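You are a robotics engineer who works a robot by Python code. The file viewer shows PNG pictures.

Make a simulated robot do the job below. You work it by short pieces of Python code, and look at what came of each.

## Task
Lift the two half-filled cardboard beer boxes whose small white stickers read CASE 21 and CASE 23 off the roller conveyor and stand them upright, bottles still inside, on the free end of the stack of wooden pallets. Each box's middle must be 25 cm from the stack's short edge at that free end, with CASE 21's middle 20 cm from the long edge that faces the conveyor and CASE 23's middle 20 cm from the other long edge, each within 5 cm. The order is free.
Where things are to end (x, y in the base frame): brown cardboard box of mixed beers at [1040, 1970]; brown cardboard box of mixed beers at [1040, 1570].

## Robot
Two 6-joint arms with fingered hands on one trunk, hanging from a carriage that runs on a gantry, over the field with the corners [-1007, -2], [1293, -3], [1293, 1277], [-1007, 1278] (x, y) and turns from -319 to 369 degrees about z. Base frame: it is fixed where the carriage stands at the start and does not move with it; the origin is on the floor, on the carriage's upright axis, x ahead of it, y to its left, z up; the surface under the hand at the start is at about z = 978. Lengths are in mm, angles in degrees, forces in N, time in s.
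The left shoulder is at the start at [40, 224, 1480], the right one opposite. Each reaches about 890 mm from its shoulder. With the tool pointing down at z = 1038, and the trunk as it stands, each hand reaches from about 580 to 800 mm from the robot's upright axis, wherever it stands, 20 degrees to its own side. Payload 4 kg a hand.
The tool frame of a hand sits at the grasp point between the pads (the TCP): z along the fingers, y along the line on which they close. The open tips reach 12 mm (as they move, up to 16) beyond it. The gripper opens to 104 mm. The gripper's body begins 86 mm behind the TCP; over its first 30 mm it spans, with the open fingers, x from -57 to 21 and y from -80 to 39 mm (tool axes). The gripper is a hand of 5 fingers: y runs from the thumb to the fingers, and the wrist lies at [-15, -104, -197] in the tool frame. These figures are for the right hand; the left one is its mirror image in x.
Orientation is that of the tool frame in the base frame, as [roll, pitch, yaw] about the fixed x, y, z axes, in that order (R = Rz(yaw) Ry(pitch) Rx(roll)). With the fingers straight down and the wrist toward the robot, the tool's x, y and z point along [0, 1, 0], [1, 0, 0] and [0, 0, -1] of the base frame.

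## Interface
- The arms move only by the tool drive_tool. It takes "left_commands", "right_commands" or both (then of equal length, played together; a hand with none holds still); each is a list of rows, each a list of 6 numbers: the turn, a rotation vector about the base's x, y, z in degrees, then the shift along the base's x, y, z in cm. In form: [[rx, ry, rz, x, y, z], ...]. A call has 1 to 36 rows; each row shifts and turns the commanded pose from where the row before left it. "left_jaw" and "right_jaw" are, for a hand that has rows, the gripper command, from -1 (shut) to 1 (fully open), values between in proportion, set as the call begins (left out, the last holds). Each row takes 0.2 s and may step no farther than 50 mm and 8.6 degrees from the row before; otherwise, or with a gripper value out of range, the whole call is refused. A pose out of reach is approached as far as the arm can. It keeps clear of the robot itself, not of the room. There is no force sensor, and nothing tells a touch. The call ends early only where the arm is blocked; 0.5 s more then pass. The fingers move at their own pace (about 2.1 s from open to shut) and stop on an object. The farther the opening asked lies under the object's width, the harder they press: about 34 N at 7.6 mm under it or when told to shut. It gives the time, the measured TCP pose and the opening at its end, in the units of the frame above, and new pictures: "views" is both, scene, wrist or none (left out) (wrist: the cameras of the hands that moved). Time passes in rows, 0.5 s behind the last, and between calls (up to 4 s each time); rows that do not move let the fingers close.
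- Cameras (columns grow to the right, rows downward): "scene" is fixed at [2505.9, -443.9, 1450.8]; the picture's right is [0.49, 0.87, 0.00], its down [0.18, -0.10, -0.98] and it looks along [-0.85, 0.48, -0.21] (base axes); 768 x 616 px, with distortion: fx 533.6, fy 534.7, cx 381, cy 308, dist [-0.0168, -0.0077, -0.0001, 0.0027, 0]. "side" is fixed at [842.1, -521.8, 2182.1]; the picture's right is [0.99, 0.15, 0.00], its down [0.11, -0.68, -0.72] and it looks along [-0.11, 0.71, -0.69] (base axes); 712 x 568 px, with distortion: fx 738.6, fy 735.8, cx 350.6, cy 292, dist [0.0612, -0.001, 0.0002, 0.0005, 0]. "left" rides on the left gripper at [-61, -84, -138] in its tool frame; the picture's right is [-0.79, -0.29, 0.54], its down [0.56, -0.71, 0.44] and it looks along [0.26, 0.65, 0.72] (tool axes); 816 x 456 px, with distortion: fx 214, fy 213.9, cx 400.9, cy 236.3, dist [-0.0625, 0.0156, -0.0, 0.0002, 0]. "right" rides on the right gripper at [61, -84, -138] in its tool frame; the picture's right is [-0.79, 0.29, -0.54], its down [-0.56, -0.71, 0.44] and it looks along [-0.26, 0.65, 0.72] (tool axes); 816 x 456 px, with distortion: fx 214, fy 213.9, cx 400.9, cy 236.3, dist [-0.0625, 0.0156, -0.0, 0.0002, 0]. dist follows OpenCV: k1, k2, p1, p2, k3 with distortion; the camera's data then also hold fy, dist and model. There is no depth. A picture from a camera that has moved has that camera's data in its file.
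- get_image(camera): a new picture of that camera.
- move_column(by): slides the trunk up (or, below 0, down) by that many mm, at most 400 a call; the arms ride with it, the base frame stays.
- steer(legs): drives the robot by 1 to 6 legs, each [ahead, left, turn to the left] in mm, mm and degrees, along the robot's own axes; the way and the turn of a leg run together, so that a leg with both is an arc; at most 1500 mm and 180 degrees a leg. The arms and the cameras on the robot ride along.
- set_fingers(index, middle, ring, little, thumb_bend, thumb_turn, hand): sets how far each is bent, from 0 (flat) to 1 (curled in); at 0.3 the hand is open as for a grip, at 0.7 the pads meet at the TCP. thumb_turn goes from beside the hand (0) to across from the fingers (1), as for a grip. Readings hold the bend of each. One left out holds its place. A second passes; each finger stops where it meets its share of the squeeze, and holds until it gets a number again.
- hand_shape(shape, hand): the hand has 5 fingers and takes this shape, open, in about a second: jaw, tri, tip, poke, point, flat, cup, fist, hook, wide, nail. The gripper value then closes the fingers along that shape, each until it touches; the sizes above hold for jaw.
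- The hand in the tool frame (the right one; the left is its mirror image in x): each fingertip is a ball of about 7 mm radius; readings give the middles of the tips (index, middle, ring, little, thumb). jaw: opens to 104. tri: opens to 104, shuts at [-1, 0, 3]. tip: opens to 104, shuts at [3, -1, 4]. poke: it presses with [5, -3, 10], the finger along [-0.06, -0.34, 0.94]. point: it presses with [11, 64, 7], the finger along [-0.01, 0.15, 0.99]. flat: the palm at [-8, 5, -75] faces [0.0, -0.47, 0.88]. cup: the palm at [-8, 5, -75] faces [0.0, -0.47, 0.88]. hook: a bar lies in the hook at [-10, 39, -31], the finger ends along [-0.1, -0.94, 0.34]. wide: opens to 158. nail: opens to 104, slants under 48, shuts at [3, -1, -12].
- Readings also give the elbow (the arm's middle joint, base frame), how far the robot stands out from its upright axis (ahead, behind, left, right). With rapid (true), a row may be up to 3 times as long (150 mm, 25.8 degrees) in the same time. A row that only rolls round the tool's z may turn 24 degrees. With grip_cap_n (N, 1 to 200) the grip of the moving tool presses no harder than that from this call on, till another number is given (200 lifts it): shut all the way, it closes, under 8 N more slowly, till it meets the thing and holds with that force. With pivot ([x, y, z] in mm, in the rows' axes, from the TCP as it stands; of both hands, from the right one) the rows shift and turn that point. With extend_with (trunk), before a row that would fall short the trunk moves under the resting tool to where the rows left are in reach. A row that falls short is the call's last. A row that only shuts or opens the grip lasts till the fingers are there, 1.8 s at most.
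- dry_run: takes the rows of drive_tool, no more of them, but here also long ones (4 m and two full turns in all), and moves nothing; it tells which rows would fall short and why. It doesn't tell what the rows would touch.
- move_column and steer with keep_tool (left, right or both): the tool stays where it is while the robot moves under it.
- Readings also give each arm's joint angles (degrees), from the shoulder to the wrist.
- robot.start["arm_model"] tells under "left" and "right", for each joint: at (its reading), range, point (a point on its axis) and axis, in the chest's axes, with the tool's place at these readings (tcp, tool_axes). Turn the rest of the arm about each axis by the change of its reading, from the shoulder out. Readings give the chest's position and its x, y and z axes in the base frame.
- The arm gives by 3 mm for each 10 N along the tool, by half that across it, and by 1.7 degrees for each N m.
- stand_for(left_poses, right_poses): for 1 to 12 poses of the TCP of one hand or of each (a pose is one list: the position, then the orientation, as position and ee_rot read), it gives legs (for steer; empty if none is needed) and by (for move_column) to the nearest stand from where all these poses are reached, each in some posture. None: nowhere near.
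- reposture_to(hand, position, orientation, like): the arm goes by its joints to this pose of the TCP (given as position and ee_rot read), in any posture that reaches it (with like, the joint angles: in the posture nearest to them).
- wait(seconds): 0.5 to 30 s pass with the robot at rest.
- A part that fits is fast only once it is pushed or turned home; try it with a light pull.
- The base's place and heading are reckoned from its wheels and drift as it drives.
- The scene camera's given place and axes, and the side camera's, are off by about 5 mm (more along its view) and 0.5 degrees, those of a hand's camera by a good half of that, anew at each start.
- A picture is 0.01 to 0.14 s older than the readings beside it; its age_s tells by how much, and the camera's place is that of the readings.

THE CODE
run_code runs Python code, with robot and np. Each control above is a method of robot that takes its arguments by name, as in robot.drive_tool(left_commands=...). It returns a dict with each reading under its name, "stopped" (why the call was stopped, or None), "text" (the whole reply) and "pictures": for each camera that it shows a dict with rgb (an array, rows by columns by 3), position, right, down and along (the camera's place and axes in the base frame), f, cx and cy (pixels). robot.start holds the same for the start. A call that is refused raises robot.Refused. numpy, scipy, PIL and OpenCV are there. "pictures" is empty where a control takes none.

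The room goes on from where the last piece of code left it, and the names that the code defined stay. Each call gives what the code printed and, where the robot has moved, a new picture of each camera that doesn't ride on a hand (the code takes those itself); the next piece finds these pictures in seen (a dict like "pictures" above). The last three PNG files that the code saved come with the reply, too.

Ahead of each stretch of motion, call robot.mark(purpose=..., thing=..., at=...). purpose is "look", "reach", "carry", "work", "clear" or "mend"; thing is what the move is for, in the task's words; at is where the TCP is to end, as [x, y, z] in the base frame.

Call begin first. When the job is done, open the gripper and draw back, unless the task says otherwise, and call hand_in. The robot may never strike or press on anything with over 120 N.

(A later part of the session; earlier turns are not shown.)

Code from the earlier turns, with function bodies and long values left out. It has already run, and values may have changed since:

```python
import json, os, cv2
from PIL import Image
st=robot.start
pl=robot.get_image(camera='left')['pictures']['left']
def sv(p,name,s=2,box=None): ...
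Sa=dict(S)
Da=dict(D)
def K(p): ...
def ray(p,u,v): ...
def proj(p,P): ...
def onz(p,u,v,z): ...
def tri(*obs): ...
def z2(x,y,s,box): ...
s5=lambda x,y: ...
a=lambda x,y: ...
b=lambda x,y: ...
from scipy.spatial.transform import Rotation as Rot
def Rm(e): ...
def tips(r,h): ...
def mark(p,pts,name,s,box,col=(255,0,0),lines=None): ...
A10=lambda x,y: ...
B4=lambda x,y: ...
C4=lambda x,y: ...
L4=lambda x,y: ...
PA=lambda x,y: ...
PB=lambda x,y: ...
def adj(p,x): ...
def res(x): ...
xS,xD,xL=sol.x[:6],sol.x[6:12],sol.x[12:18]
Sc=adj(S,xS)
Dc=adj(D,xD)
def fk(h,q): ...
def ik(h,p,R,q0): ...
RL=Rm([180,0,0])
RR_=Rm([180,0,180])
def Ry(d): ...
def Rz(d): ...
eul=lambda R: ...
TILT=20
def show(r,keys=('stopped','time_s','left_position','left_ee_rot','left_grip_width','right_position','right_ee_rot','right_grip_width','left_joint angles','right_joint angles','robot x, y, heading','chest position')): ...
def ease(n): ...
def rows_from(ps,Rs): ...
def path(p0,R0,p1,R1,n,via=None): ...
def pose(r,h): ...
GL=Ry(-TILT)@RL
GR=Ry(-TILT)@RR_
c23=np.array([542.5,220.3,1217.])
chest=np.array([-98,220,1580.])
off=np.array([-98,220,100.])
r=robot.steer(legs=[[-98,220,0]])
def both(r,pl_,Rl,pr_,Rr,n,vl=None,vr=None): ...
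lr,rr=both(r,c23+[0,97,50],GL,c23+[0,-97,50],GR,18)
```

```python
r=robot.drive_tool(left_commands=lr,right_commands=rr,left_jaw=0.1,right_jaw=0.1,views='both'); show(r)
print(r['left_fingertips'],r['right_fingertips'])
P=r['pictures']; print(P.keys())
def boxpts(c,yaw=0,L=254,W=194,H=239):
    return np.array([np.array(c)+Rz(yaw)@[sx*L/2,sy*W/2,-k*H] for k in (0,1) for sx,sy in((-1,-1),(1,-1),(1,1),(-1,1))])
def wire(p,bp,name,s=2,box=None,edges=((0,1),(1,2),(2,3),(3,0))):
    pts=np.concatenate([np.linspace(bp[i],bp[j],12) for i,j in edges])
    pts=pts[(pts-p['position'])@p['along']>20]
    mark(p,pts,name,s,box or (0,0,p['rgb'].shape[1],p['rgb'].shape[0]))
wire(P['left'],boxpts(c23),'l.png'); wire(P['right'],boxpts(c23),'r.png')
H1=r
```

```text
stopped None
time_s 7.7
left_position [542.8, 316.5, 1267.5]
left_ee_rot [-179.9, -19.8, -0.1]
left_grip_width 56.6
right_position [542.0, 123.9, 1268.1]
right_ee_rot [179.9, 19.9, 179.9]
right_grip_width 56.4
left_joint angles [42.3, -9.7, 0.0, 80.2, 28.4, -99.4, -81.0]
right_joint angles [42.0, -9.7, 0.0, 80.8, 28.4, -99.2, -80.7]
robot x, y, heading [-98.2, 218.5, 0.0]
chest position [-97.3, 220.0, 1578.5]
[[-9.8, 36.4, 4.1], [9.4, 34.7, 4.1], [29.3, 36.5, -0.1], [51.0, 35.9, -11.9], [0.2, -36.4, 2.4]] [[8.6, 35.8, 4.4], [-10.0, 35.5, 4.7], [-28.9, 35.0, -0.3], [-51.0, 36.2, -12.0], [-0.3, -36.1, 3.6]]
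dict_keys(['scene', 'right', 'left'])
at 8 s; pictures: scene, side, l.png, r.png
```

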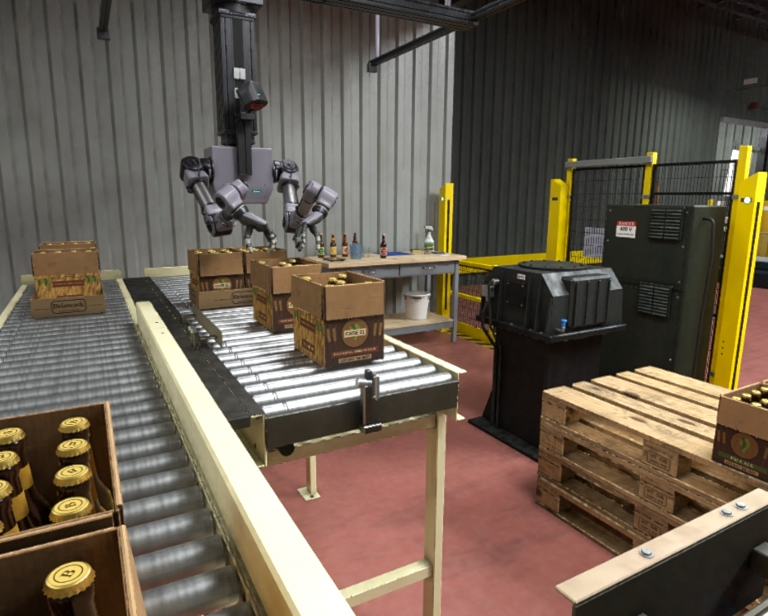

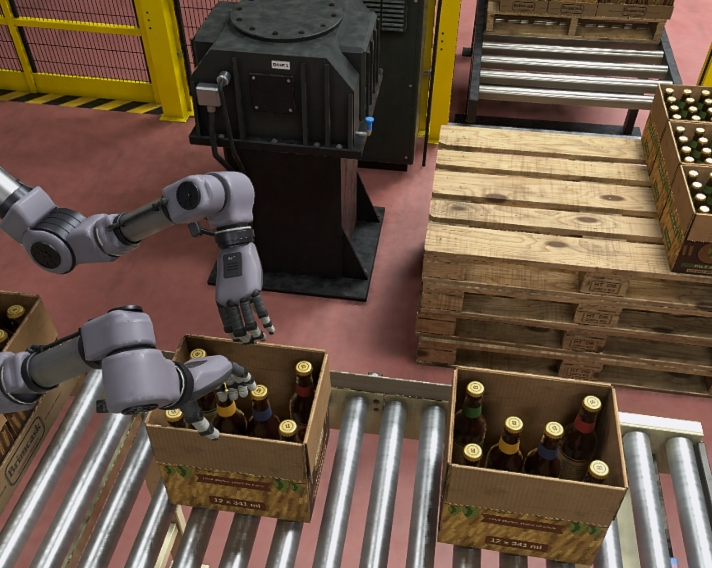

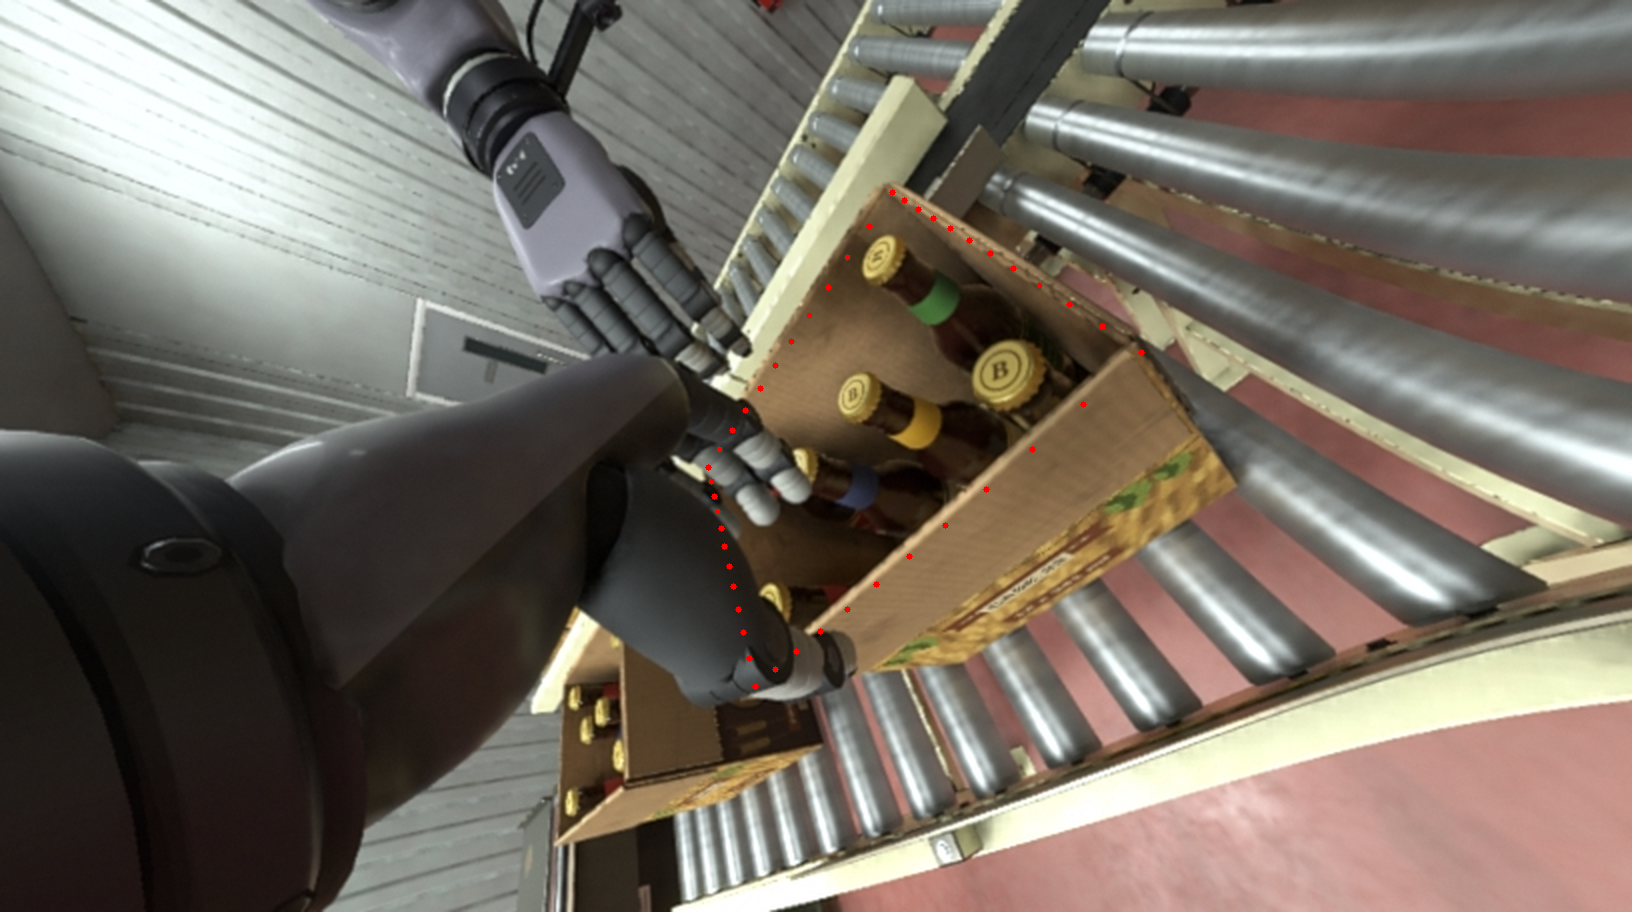

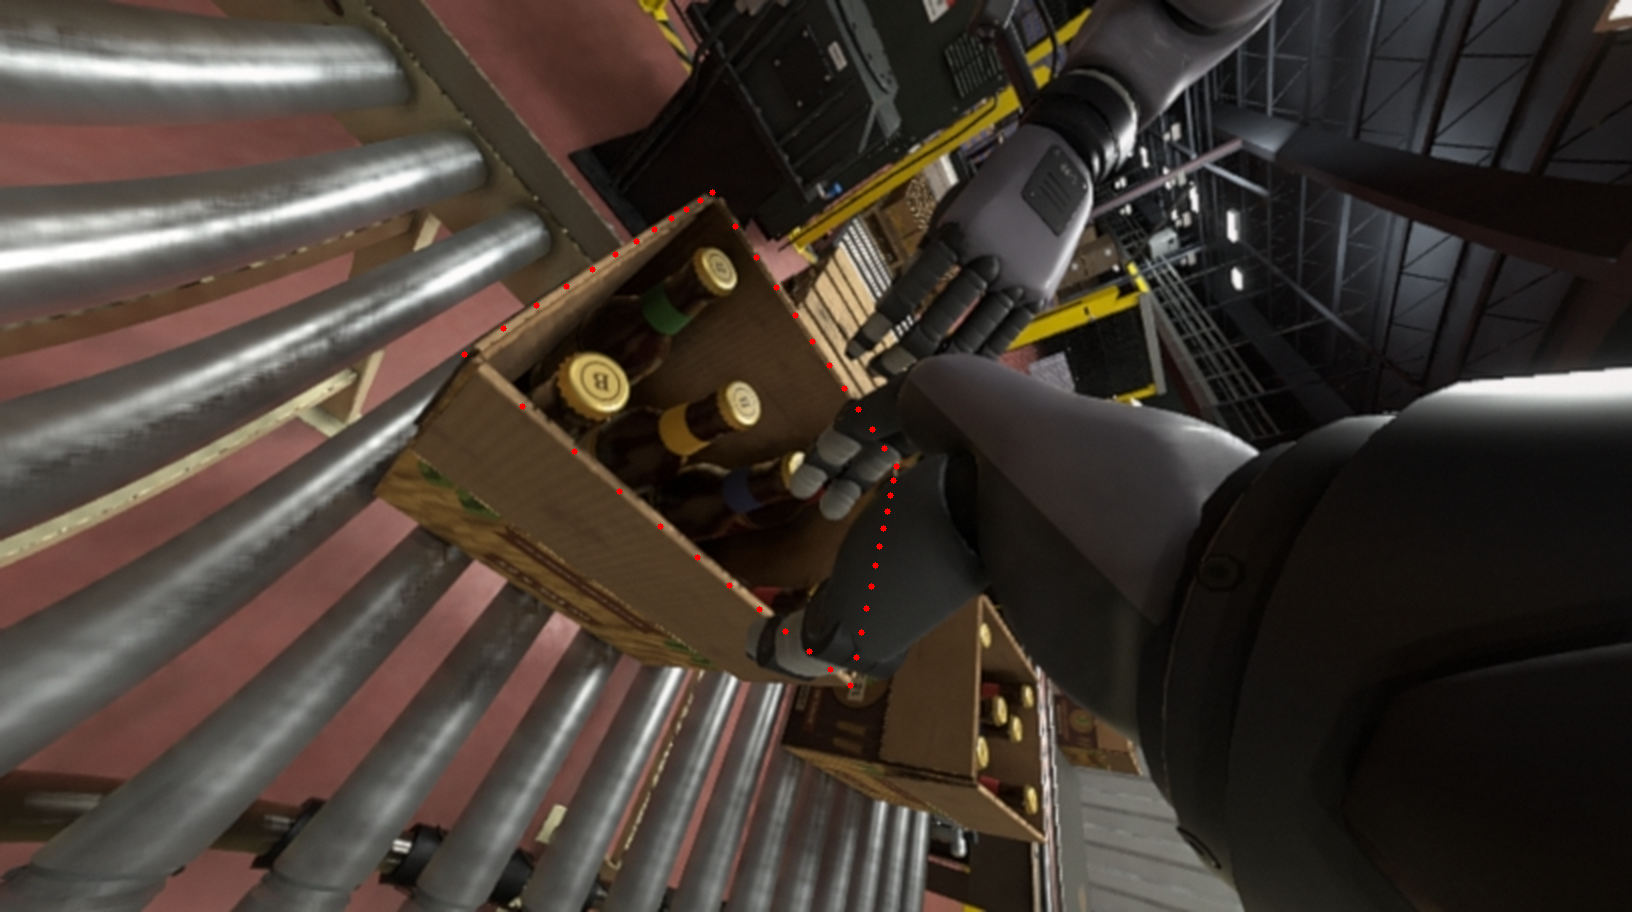

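```python
def rect(p,o,ex,ey,w,h,s=4):
    X,Y=np.meshgrid(np.arange(w*s)/s,np.arange(h*s)/s)
    pts=np.array(o,float)+X.reshape(-1,1)*np.array(ex)+Y.reshape(-1,1)*np.array(ey)
    uv=proj(p,pts).reshape(h*s,w*s,2).astype(np.float32)
    return cv2.remap(p['rgb'],uv[...,0],uv[...,1],cv2.INTER_CUBIC)
def avg(cam,n=6):
    ps=[robot.get_image(camera=cam)['pictures'][cam] for i in range(n)]
    q=dict(ps[0]); q['rgb']=np.mean([p['rgb'] for p in ps],0).astype(np.uint8); return q
La=avg('left')
Image.fromarray(rect(La,[680,317,1225],[-1,0,0],[0,0,-1],280,255,3)).save('a.png')
Ra=avg('right')
print(tri((La,1143/2,345/2),(Ra,714/2,197/2)),tri((La,889/2,185/2),(Ra,475/2,357/2)))
print('caps',tri((La,1006/2,371/2),(Ra,718/2,270/2)),tri((La,880/2,258/2),(Ra,598/2,381/2)),tri((La,854/2,395/2),(Ra,743/2,402/2)))
```

```text
(array([ 416.2,  316.3, 1217.3]), [2.5, 2.5]) (array([ 416.1,  123.4, 1220.8]), [2.6, 2.6])
caps (array([ 450.2,  279.3, 1211.7]), [1.8, 1.8]) (array([ 449.6,  154.9, 1215.7]), [1.0, 1.0]) (array([ 512. ,  216.6, 1215.1]), [0.5, 0.5])
at 8 s; pictures: a.png
```

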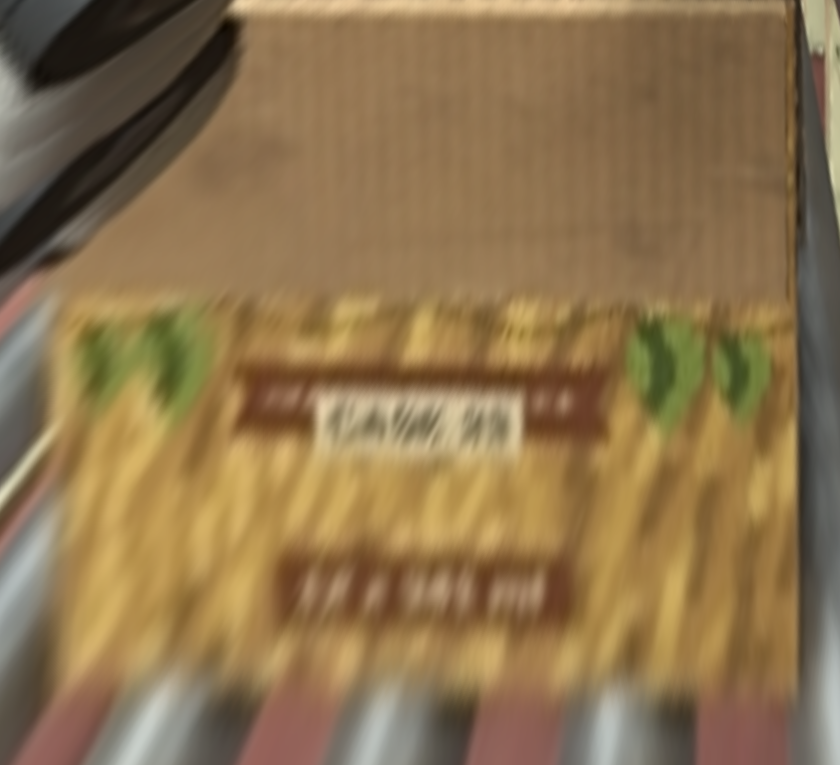

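```python
c23=np.array([543,219.5,1218.])
lr,rr=both(r,c23+[0,96.5,-40],GL,c23+[0,-96.5,-40],GR,7)
r=robot.drive_tool(left_commands=lr,right_commands=rr,views='wrist'); show(r)
sv(r['pictures']['left'],'a.png',1.5)
Z=[[0]*6]
if r['stopped'] is None and abs(r['left_position'][2]-1178)<4 and abs(r['right_position'][2]-1178)<4:
    r=robot.drive_tool(left_commands=Z,right_commands=Z,left_jaw=-1,right_jaw=-1,views='wrist'); show(r)
    print(r['left_fingertips'],r['right_fingertips'],r['left_bend'],r['right_bend'])
    sv(r['pictures']['left'],'l.png',2);sv(r['pictures']['right'],'r.png',2)
G1=r
```

```text
stopped None
time_s 9.7
left_position [542.0, 318.0, 1177.8]
left_ee_rot [179.8, -20.0, 0.2]
left_grip_width 56.6
right_position [543.5, 122.4, 1176.2]
right_ee_rot [179.7, 19.9, 179.9]
right_grip_width 56.4
left_joint angles [37.5, -8.7, 0.0, 71.9, 28.9, -88.0, -88.2]
right_joint angles [37.8, -8.6, 0.0, 71.2, 28.9, -87.6, -88.0]
robot x, y, heading [-98.2, 218.5, 0.0]
chest position [-97.3, 220.0, 1578.6]
stopped None
time_s 13.3
left_position [542.6, 316.0, 1177.2]
left_ee_rot [180.0, -20.1, -0.5]
left_grip_width 2.1
right_position [543.2, 122.0, 1176.0]
right_ee_rot [-179.9, 19.9, -179.5]
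right_grip_width 0.4
left_joint angles [37.7, -8.7, 0.0, 71.6, 28.9, -88.1, -88.5]
right_joint angles [38.0, -8.6, 0.0, 70.9, 28.9, -87.9, -88.6]
robot x, y, heading [-98.2, 218.5, 0.0]
chest position [-97.4, 219.9, 1578.5]
[[-6.5, 8.0, 3.8], [10.1, 8.9, 2.4], [26.9, 8.6, 0.7], [45.5, 7.7, -12.1], [1.3, -6.3, 2.1]] [[5.7, 5.5, 3.0], [-10.2, 4.4, 2.1], [-26.2, 5.5, 1.2], [-43.9, 3.6, -12.2], [-0.3, -10.2, 1.7]] [0.7, 0.69, 0.69, 0.7, 0.7, 1.0] [0.71, 0.71, 0.7, 0.71, 0.67, 1.0]
at 13 s; pictures: scene, side, a.png, l.png, r.png
```

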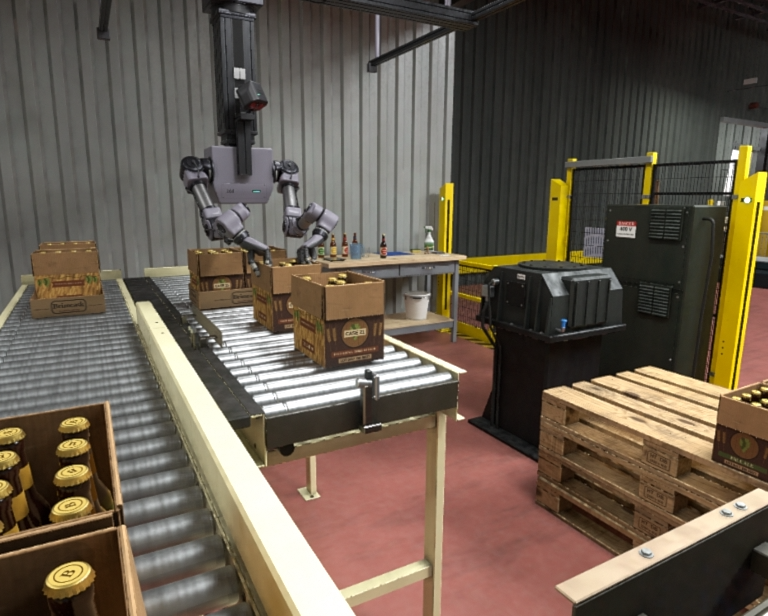

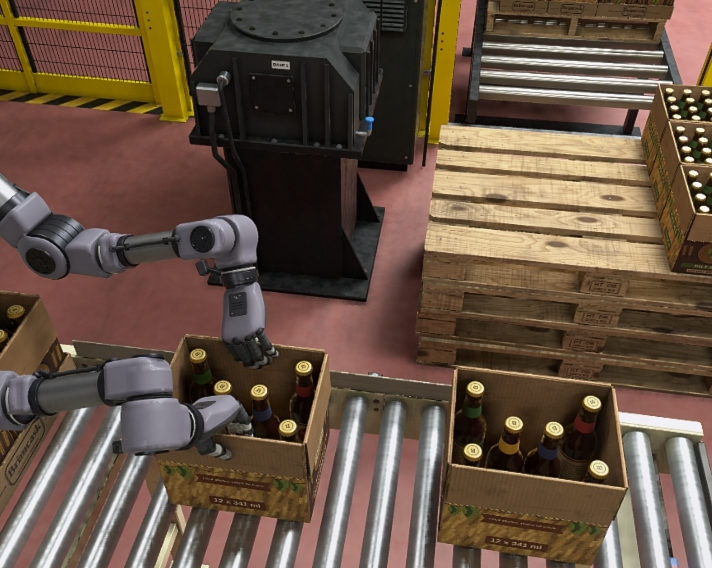

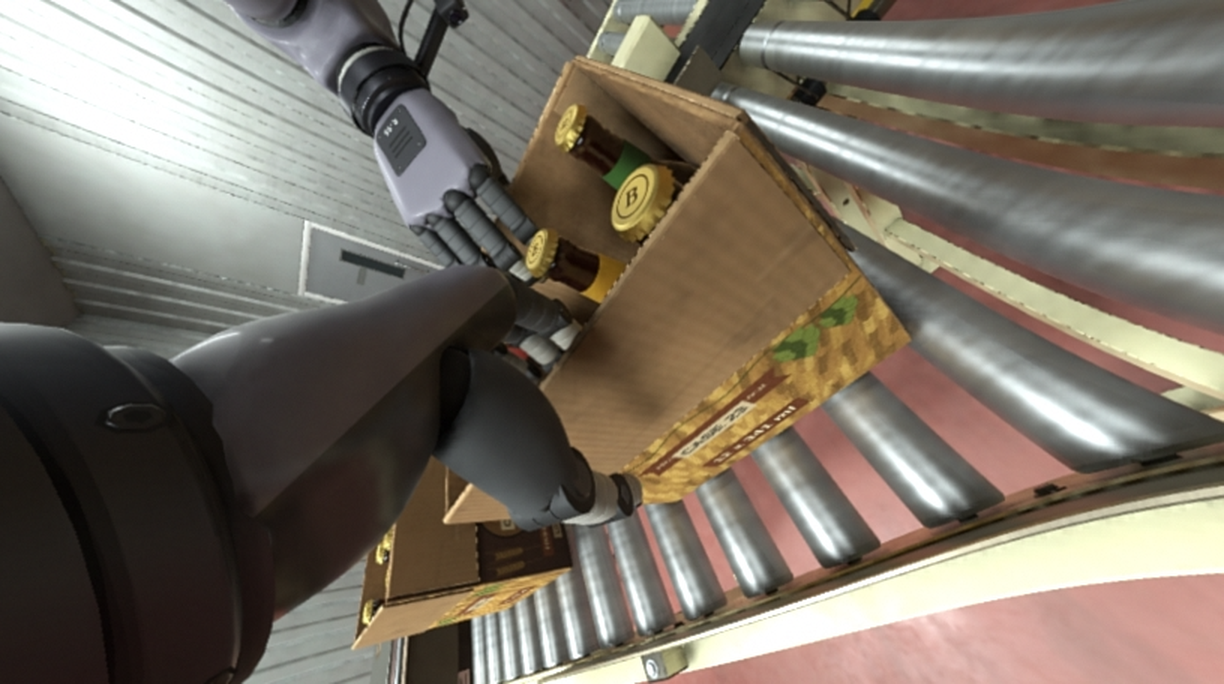

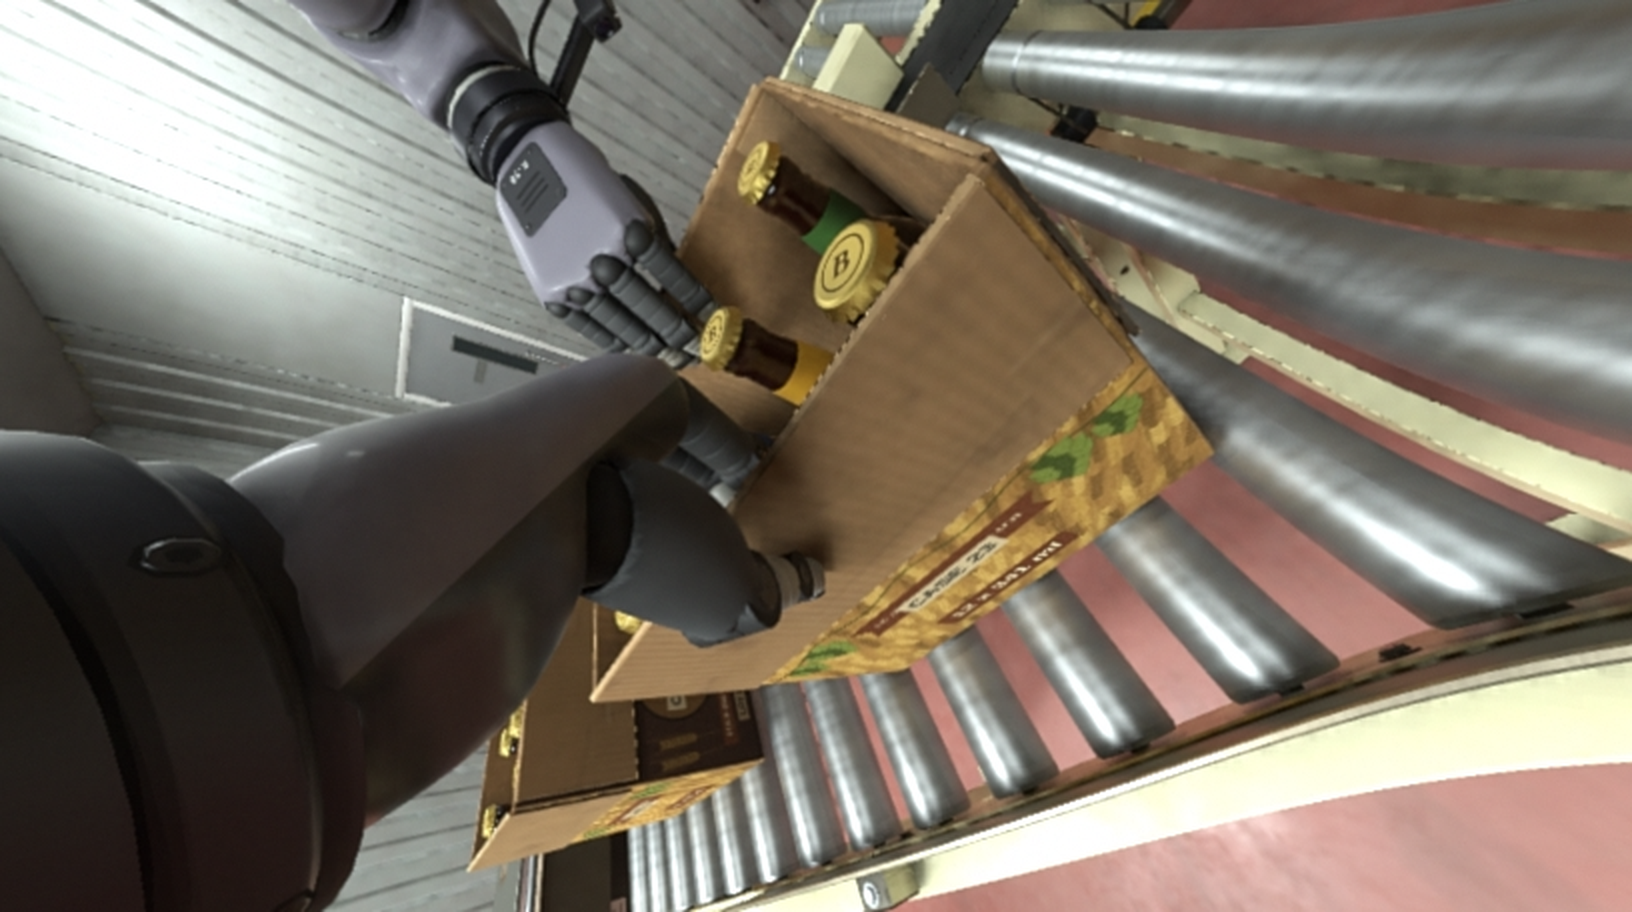

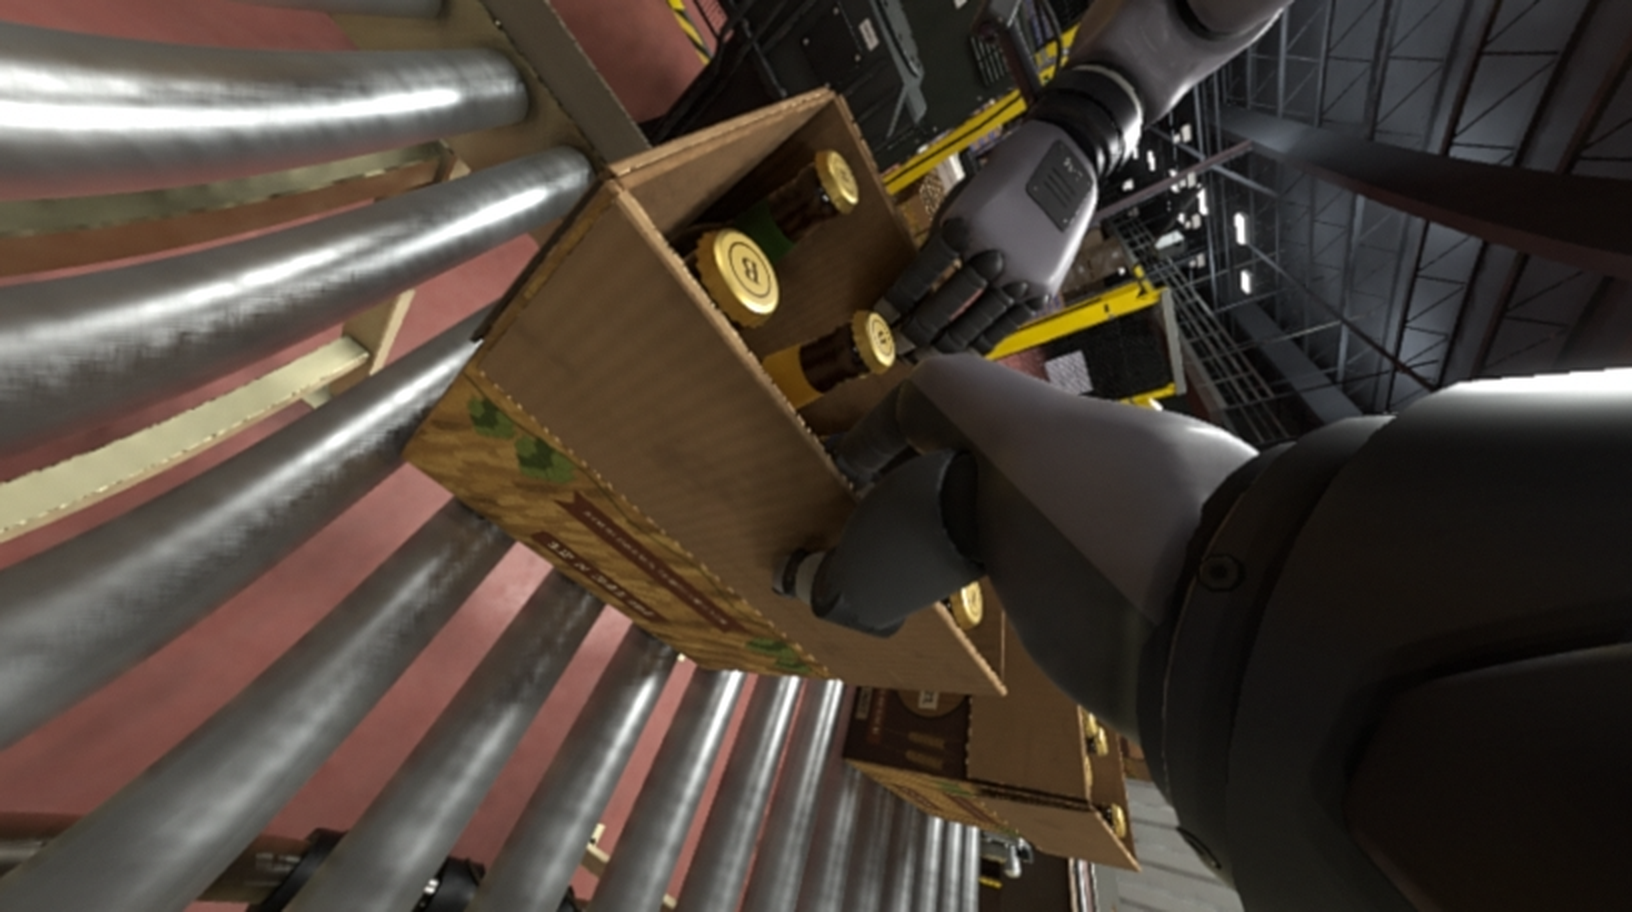

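```python
robot.mark(purpose='carry',thing='beer box CASE 23',at=[943,1970,776])
def shift(d,n):
    s=np.diff(ease(n)); return [[0,0,0]+list(np.array(d,float)*u/10) for u in s]
rows=shift([0,0,40],6)
r=robot.drive_tool(left_commands=rows,right_commands=rows,views='wrist'); show(r)
print(r['left_fingertips'],r['right_fingertips'])
def cmp(a,b,name):
    im=np.vstack([np.hstack([a['pictures'][h]['rgb'] for h in('left','right')]),np.hstack([b['pictures'][h]['rgb'] for h in('left','right')])])
    Image.fromarray(im).save(name)
cmp(G1,r,'a.png'); U1=r
```

```text
stopped None
time_s 14.9
left_position [537.1, 316.3, 1212.8]
left_ee_rot [179.9, -19.3, -0.3]
left_grip_width 1.2
right_position [540.8, 122.7, 1213.8]
right_ee_rot [-179.8, 19.3, -179.3]
right_grip_width 0.0
left_joint angles [39.0, -9.2, 0.0, 76.1, 28.5, -93.5, -85.1]
right_joint angles [39.5, -9.0, 0.0, 75.5, 28.6, -93.4, -85.2]
robot x, y, heading [-98.2, 218.5, 0.0]
chest position [-99.7, 219.9, 1579.7]
[[-5.7, 9.6, 4.0], [9.3, 9.0, 4.4], [26.9, 8.6, 0.7], [45.5, 7.7, -12.1], [0.2, -6.2, 1.4]] [[5.5, 4.5, 3.1], [-11.1, 5.0, 4.4], [-26.2, 5.5, 1.2], [-44.3, 5.2, -10.5], [-0.3, -10.2, 1.7]]
at 15 s; pictures: scene, side, a.png
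```

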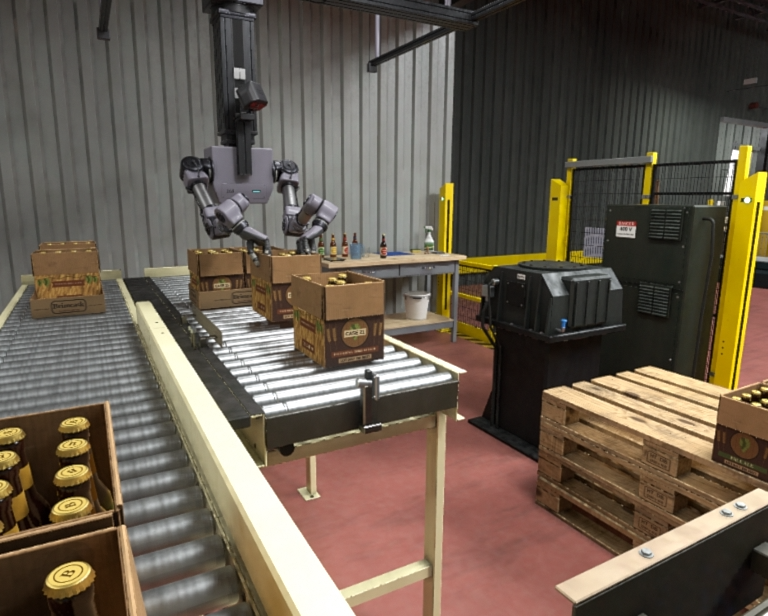

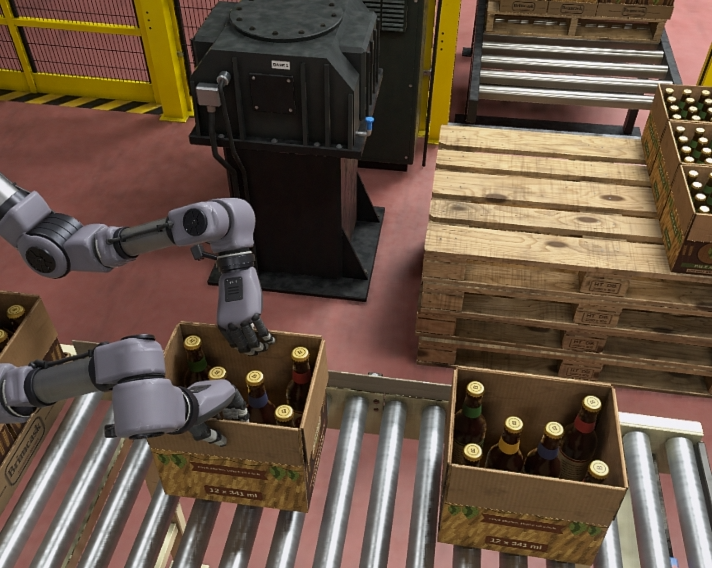

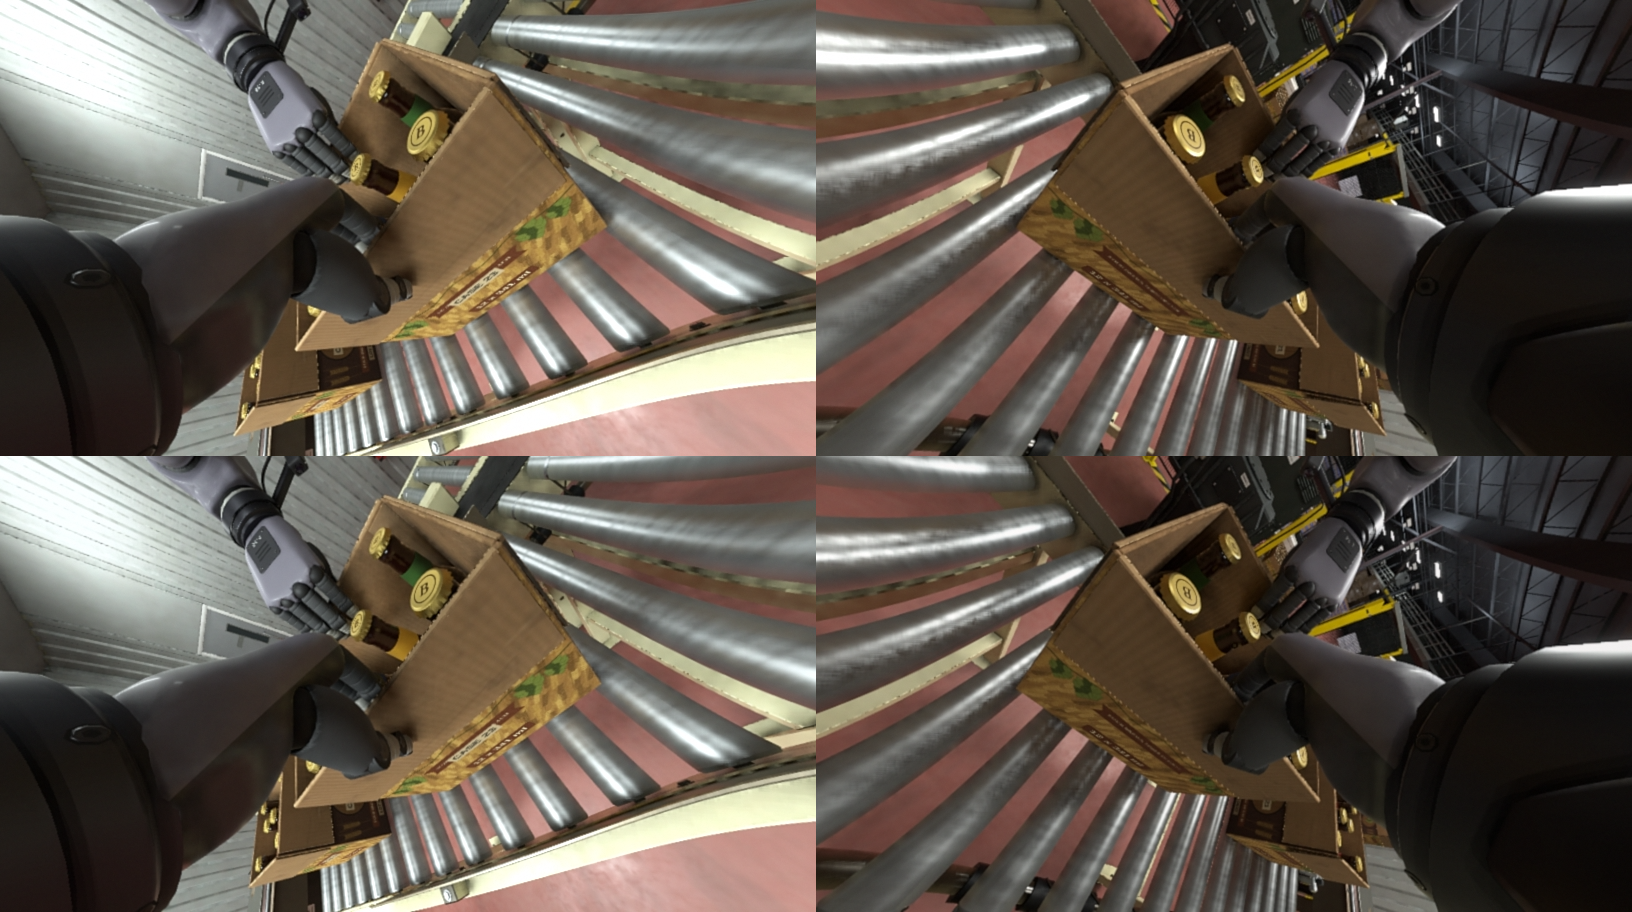

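```python
print('bracket',tri((Dc,374.6,374),(adj(pl,xL),*L4(268,830)),(H1['pictures']['left'],947/2,848/2)))
rows=shift([0,0,95],8)
r=robot.drive_tool(left_commands=rows,right_commands=rows,views='wrist'); show(r)
cmp(U1,r,'a.png'); U2=r
```

```text
bracket (array([ 741.7,  437.9, 1022.1]), [1.8, 0.8, 2.6])
stopped None
time_s 17.7
left_position [543.5, 316.9, 1312.5]
left_ee_rot [180.0, -19.9, -0.4]
left_grip_width 1.1
right_position [543.1, 122.4, 1310.4]
right_ee_rot [180.0, 19.8, -179.6]
right_grip_width 0.0
left_joint angles [46.2, -9.7, 0.0, 82.3, 29.3, -104.1, -77.8]
right_joint angles [46.1, -9.6, 0.0, 82.2, 29.3, -104.0, -77.8]
robot x, y, heading [-98.1, 218.5, 0.0]
chest position [-99.8, 219.9, 1579.7]
at 18 s; pictures: scene, side, a.png
```

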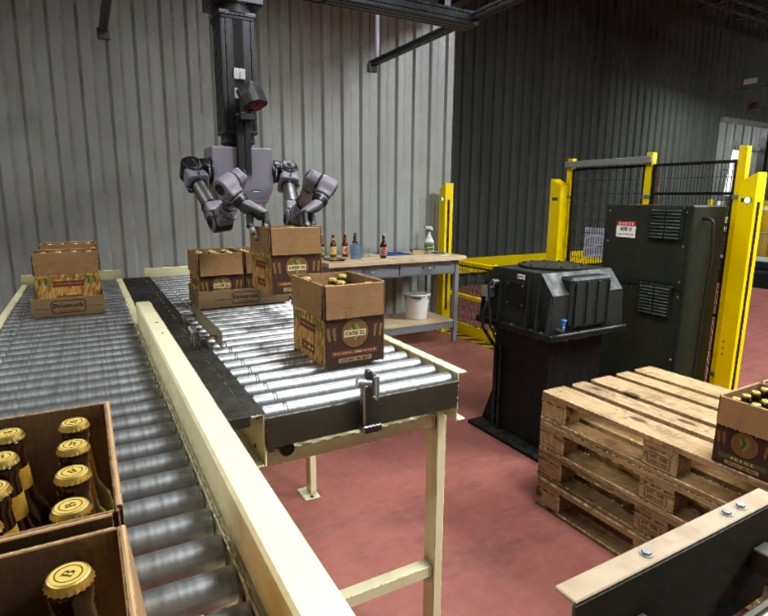

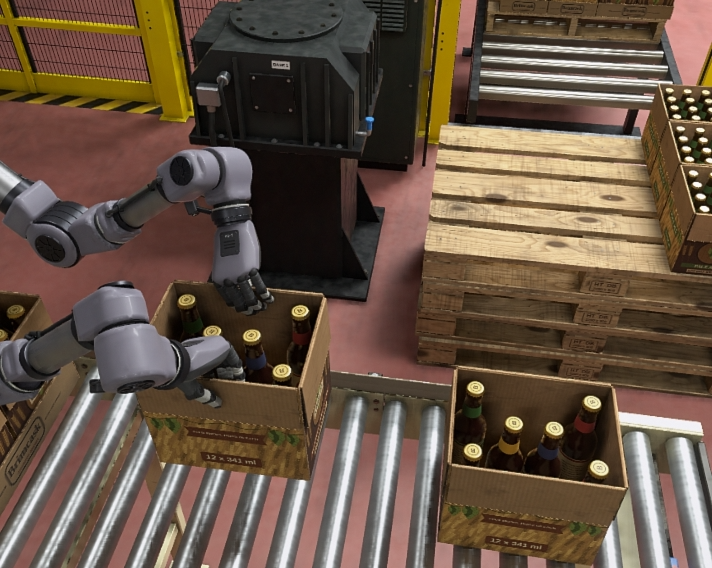

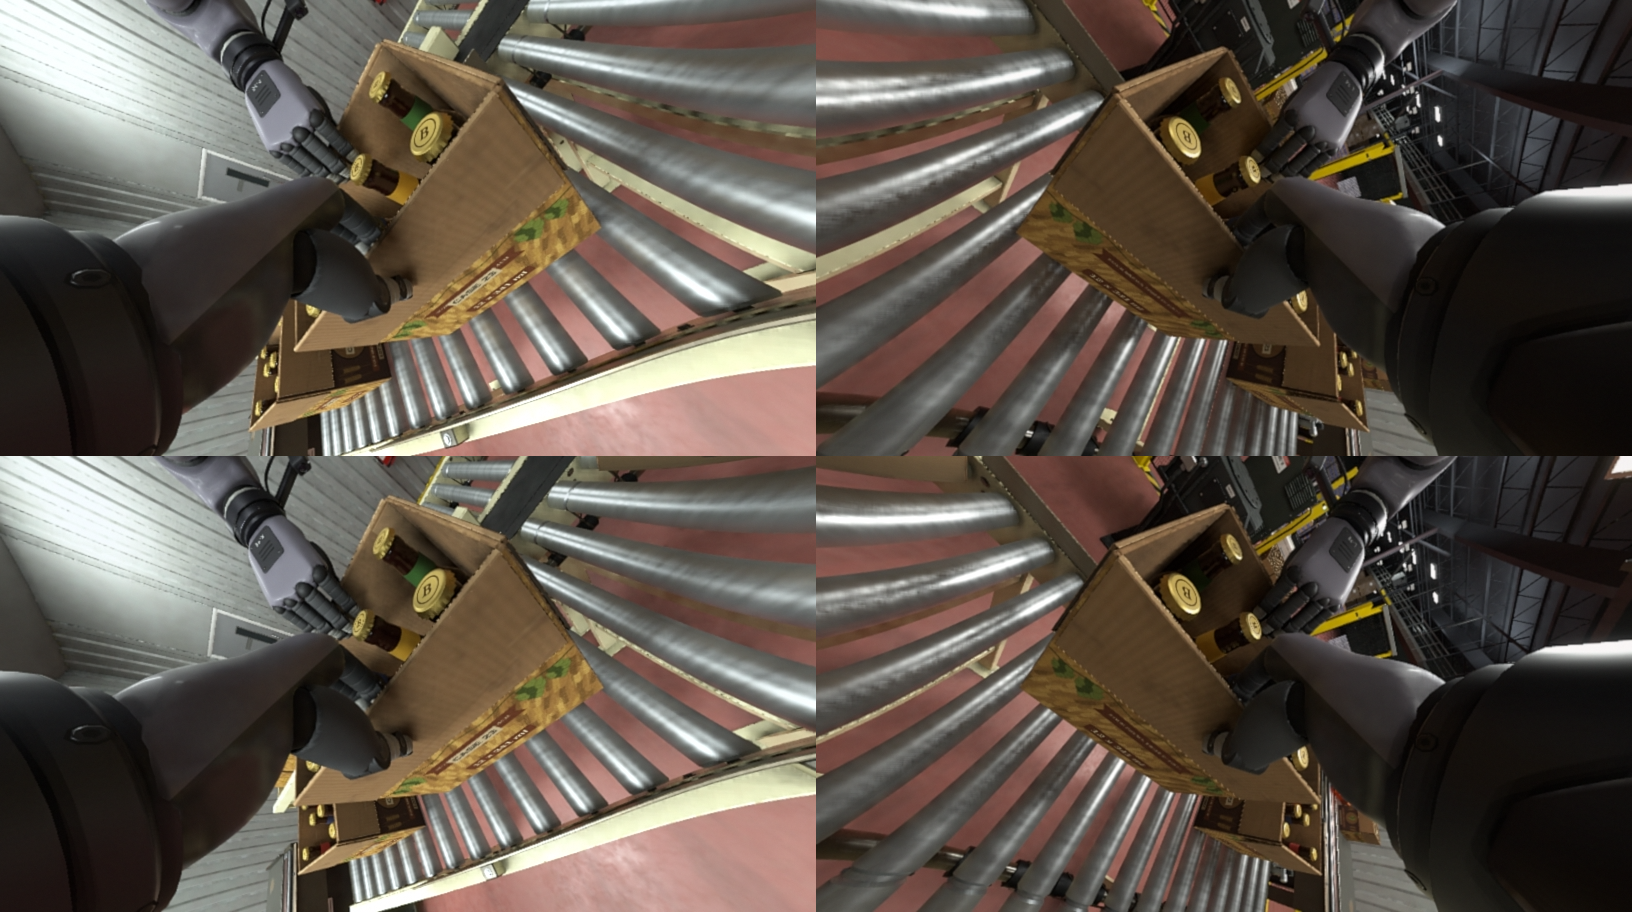

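```python
def leg(p0,p1):
    th=np.radians(p1[2]-p0[2]); d=Rz(-p0[2])[:2,:2]@(np.array(p1[:2],float)-p0[:2])
    if abs(th)<1e-4: return [float(d[0]),float(d[1]),0.]
    V=np.array([[np.sin(th),-(1-np.cos(th))],[1-np.cos(th),np.sin(th)]])/th
    v=np.linalg.solve(V,d); return [float(v[0]),float(v[1]),float(np.degrees(th))]
def run(p0,l,n=30):
    out=[]
    for u in np.linspace(1e-6,1,n):
        th=np.radians(l[2])*u+1e-9; V=np.array([[np.sin(th),-(1-np.cos(th))],[1-np.cos(th),np.sin(th)]])/th
        out.append(np.r_[np.array(p0[:2])+Rz(p0[2])[:2,:2]@V@(np.array(l[:2])*u),p0[2]+l[2]*u])
    return np.array(out)
def rectd(P,lo,hi): return np.linalg.norm(np.maximum(0,np.maximum(np.array(lo)-P,P-np.array(hi))),axis=1).min()
p0=np.array(r['robot x, y, heading']); mid=np.array([280,680,50.]); end=np.array([1042,1272,90.])
l1=leg(p0,mid); l2=leg(mid,end); print(l1,l2)
tr=np.vstack([run(p0,l1),run(mid,l2)])
bp=boxpts([641,0,0],L=265,W=205)[:4,:2]; out=np.concatenate([np.linspace(bp[i],bp[(i+1)%4],10) for i in range(4)])
W=np.concatenate([t[:2]+out@Rz(t[2])[:2,:2].T for t in tr])
print('to 21',rectd(W,(890,118),(1156,320)),'tray',rectd(W,(-150,-40),(135,390)),'pedestal',rectd(W,(-200,1640),(570,2350)),'track',tr[:,:2].max(0),tr[:,:2].min(0))
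r=robot.steer(legs=[l1]); show(r)
r['pictures']={h:robot.get_image(camera=h)['pictures'][h] for h in('left','right')}
cmp(U2,r,'a.png')
```

```text
[555.1622115352108, 266.85645479154243, 50.0] [833.7460987931124, -524.1495294715619, 40.0]
to 21 92.20148370127737 tray 275.4004657137772 pedestal 274.3531492768481 track [1041.99999966 1272.00000035] [-98.09944484 218.50026686]
stopped None
time_s 21.3
left_position [598.6, 1247.1, 1312.4]
left_ee_rot [180.0, -19.7, 51.5]
left_grip_width 0.7
right_position [748.1, 1125.1, 1312.3]
right_ee_rot [-179.9, 19.7, -128.4]
right_grip_width 0.0
left_joint angles [46.1, -9.9, 0.0, 82.4, 28.9, -104.0, -77.3]
right_joint angles [46.0, -9.6, 0.0, 82.3, 29.3, -104.2, -77.7]
robot x, y, heading [272.0, 684.6, 51.2]
chest position [271.6, 684.7, 1579.3]
at 21 s; pictures: scene, side, a.png
```

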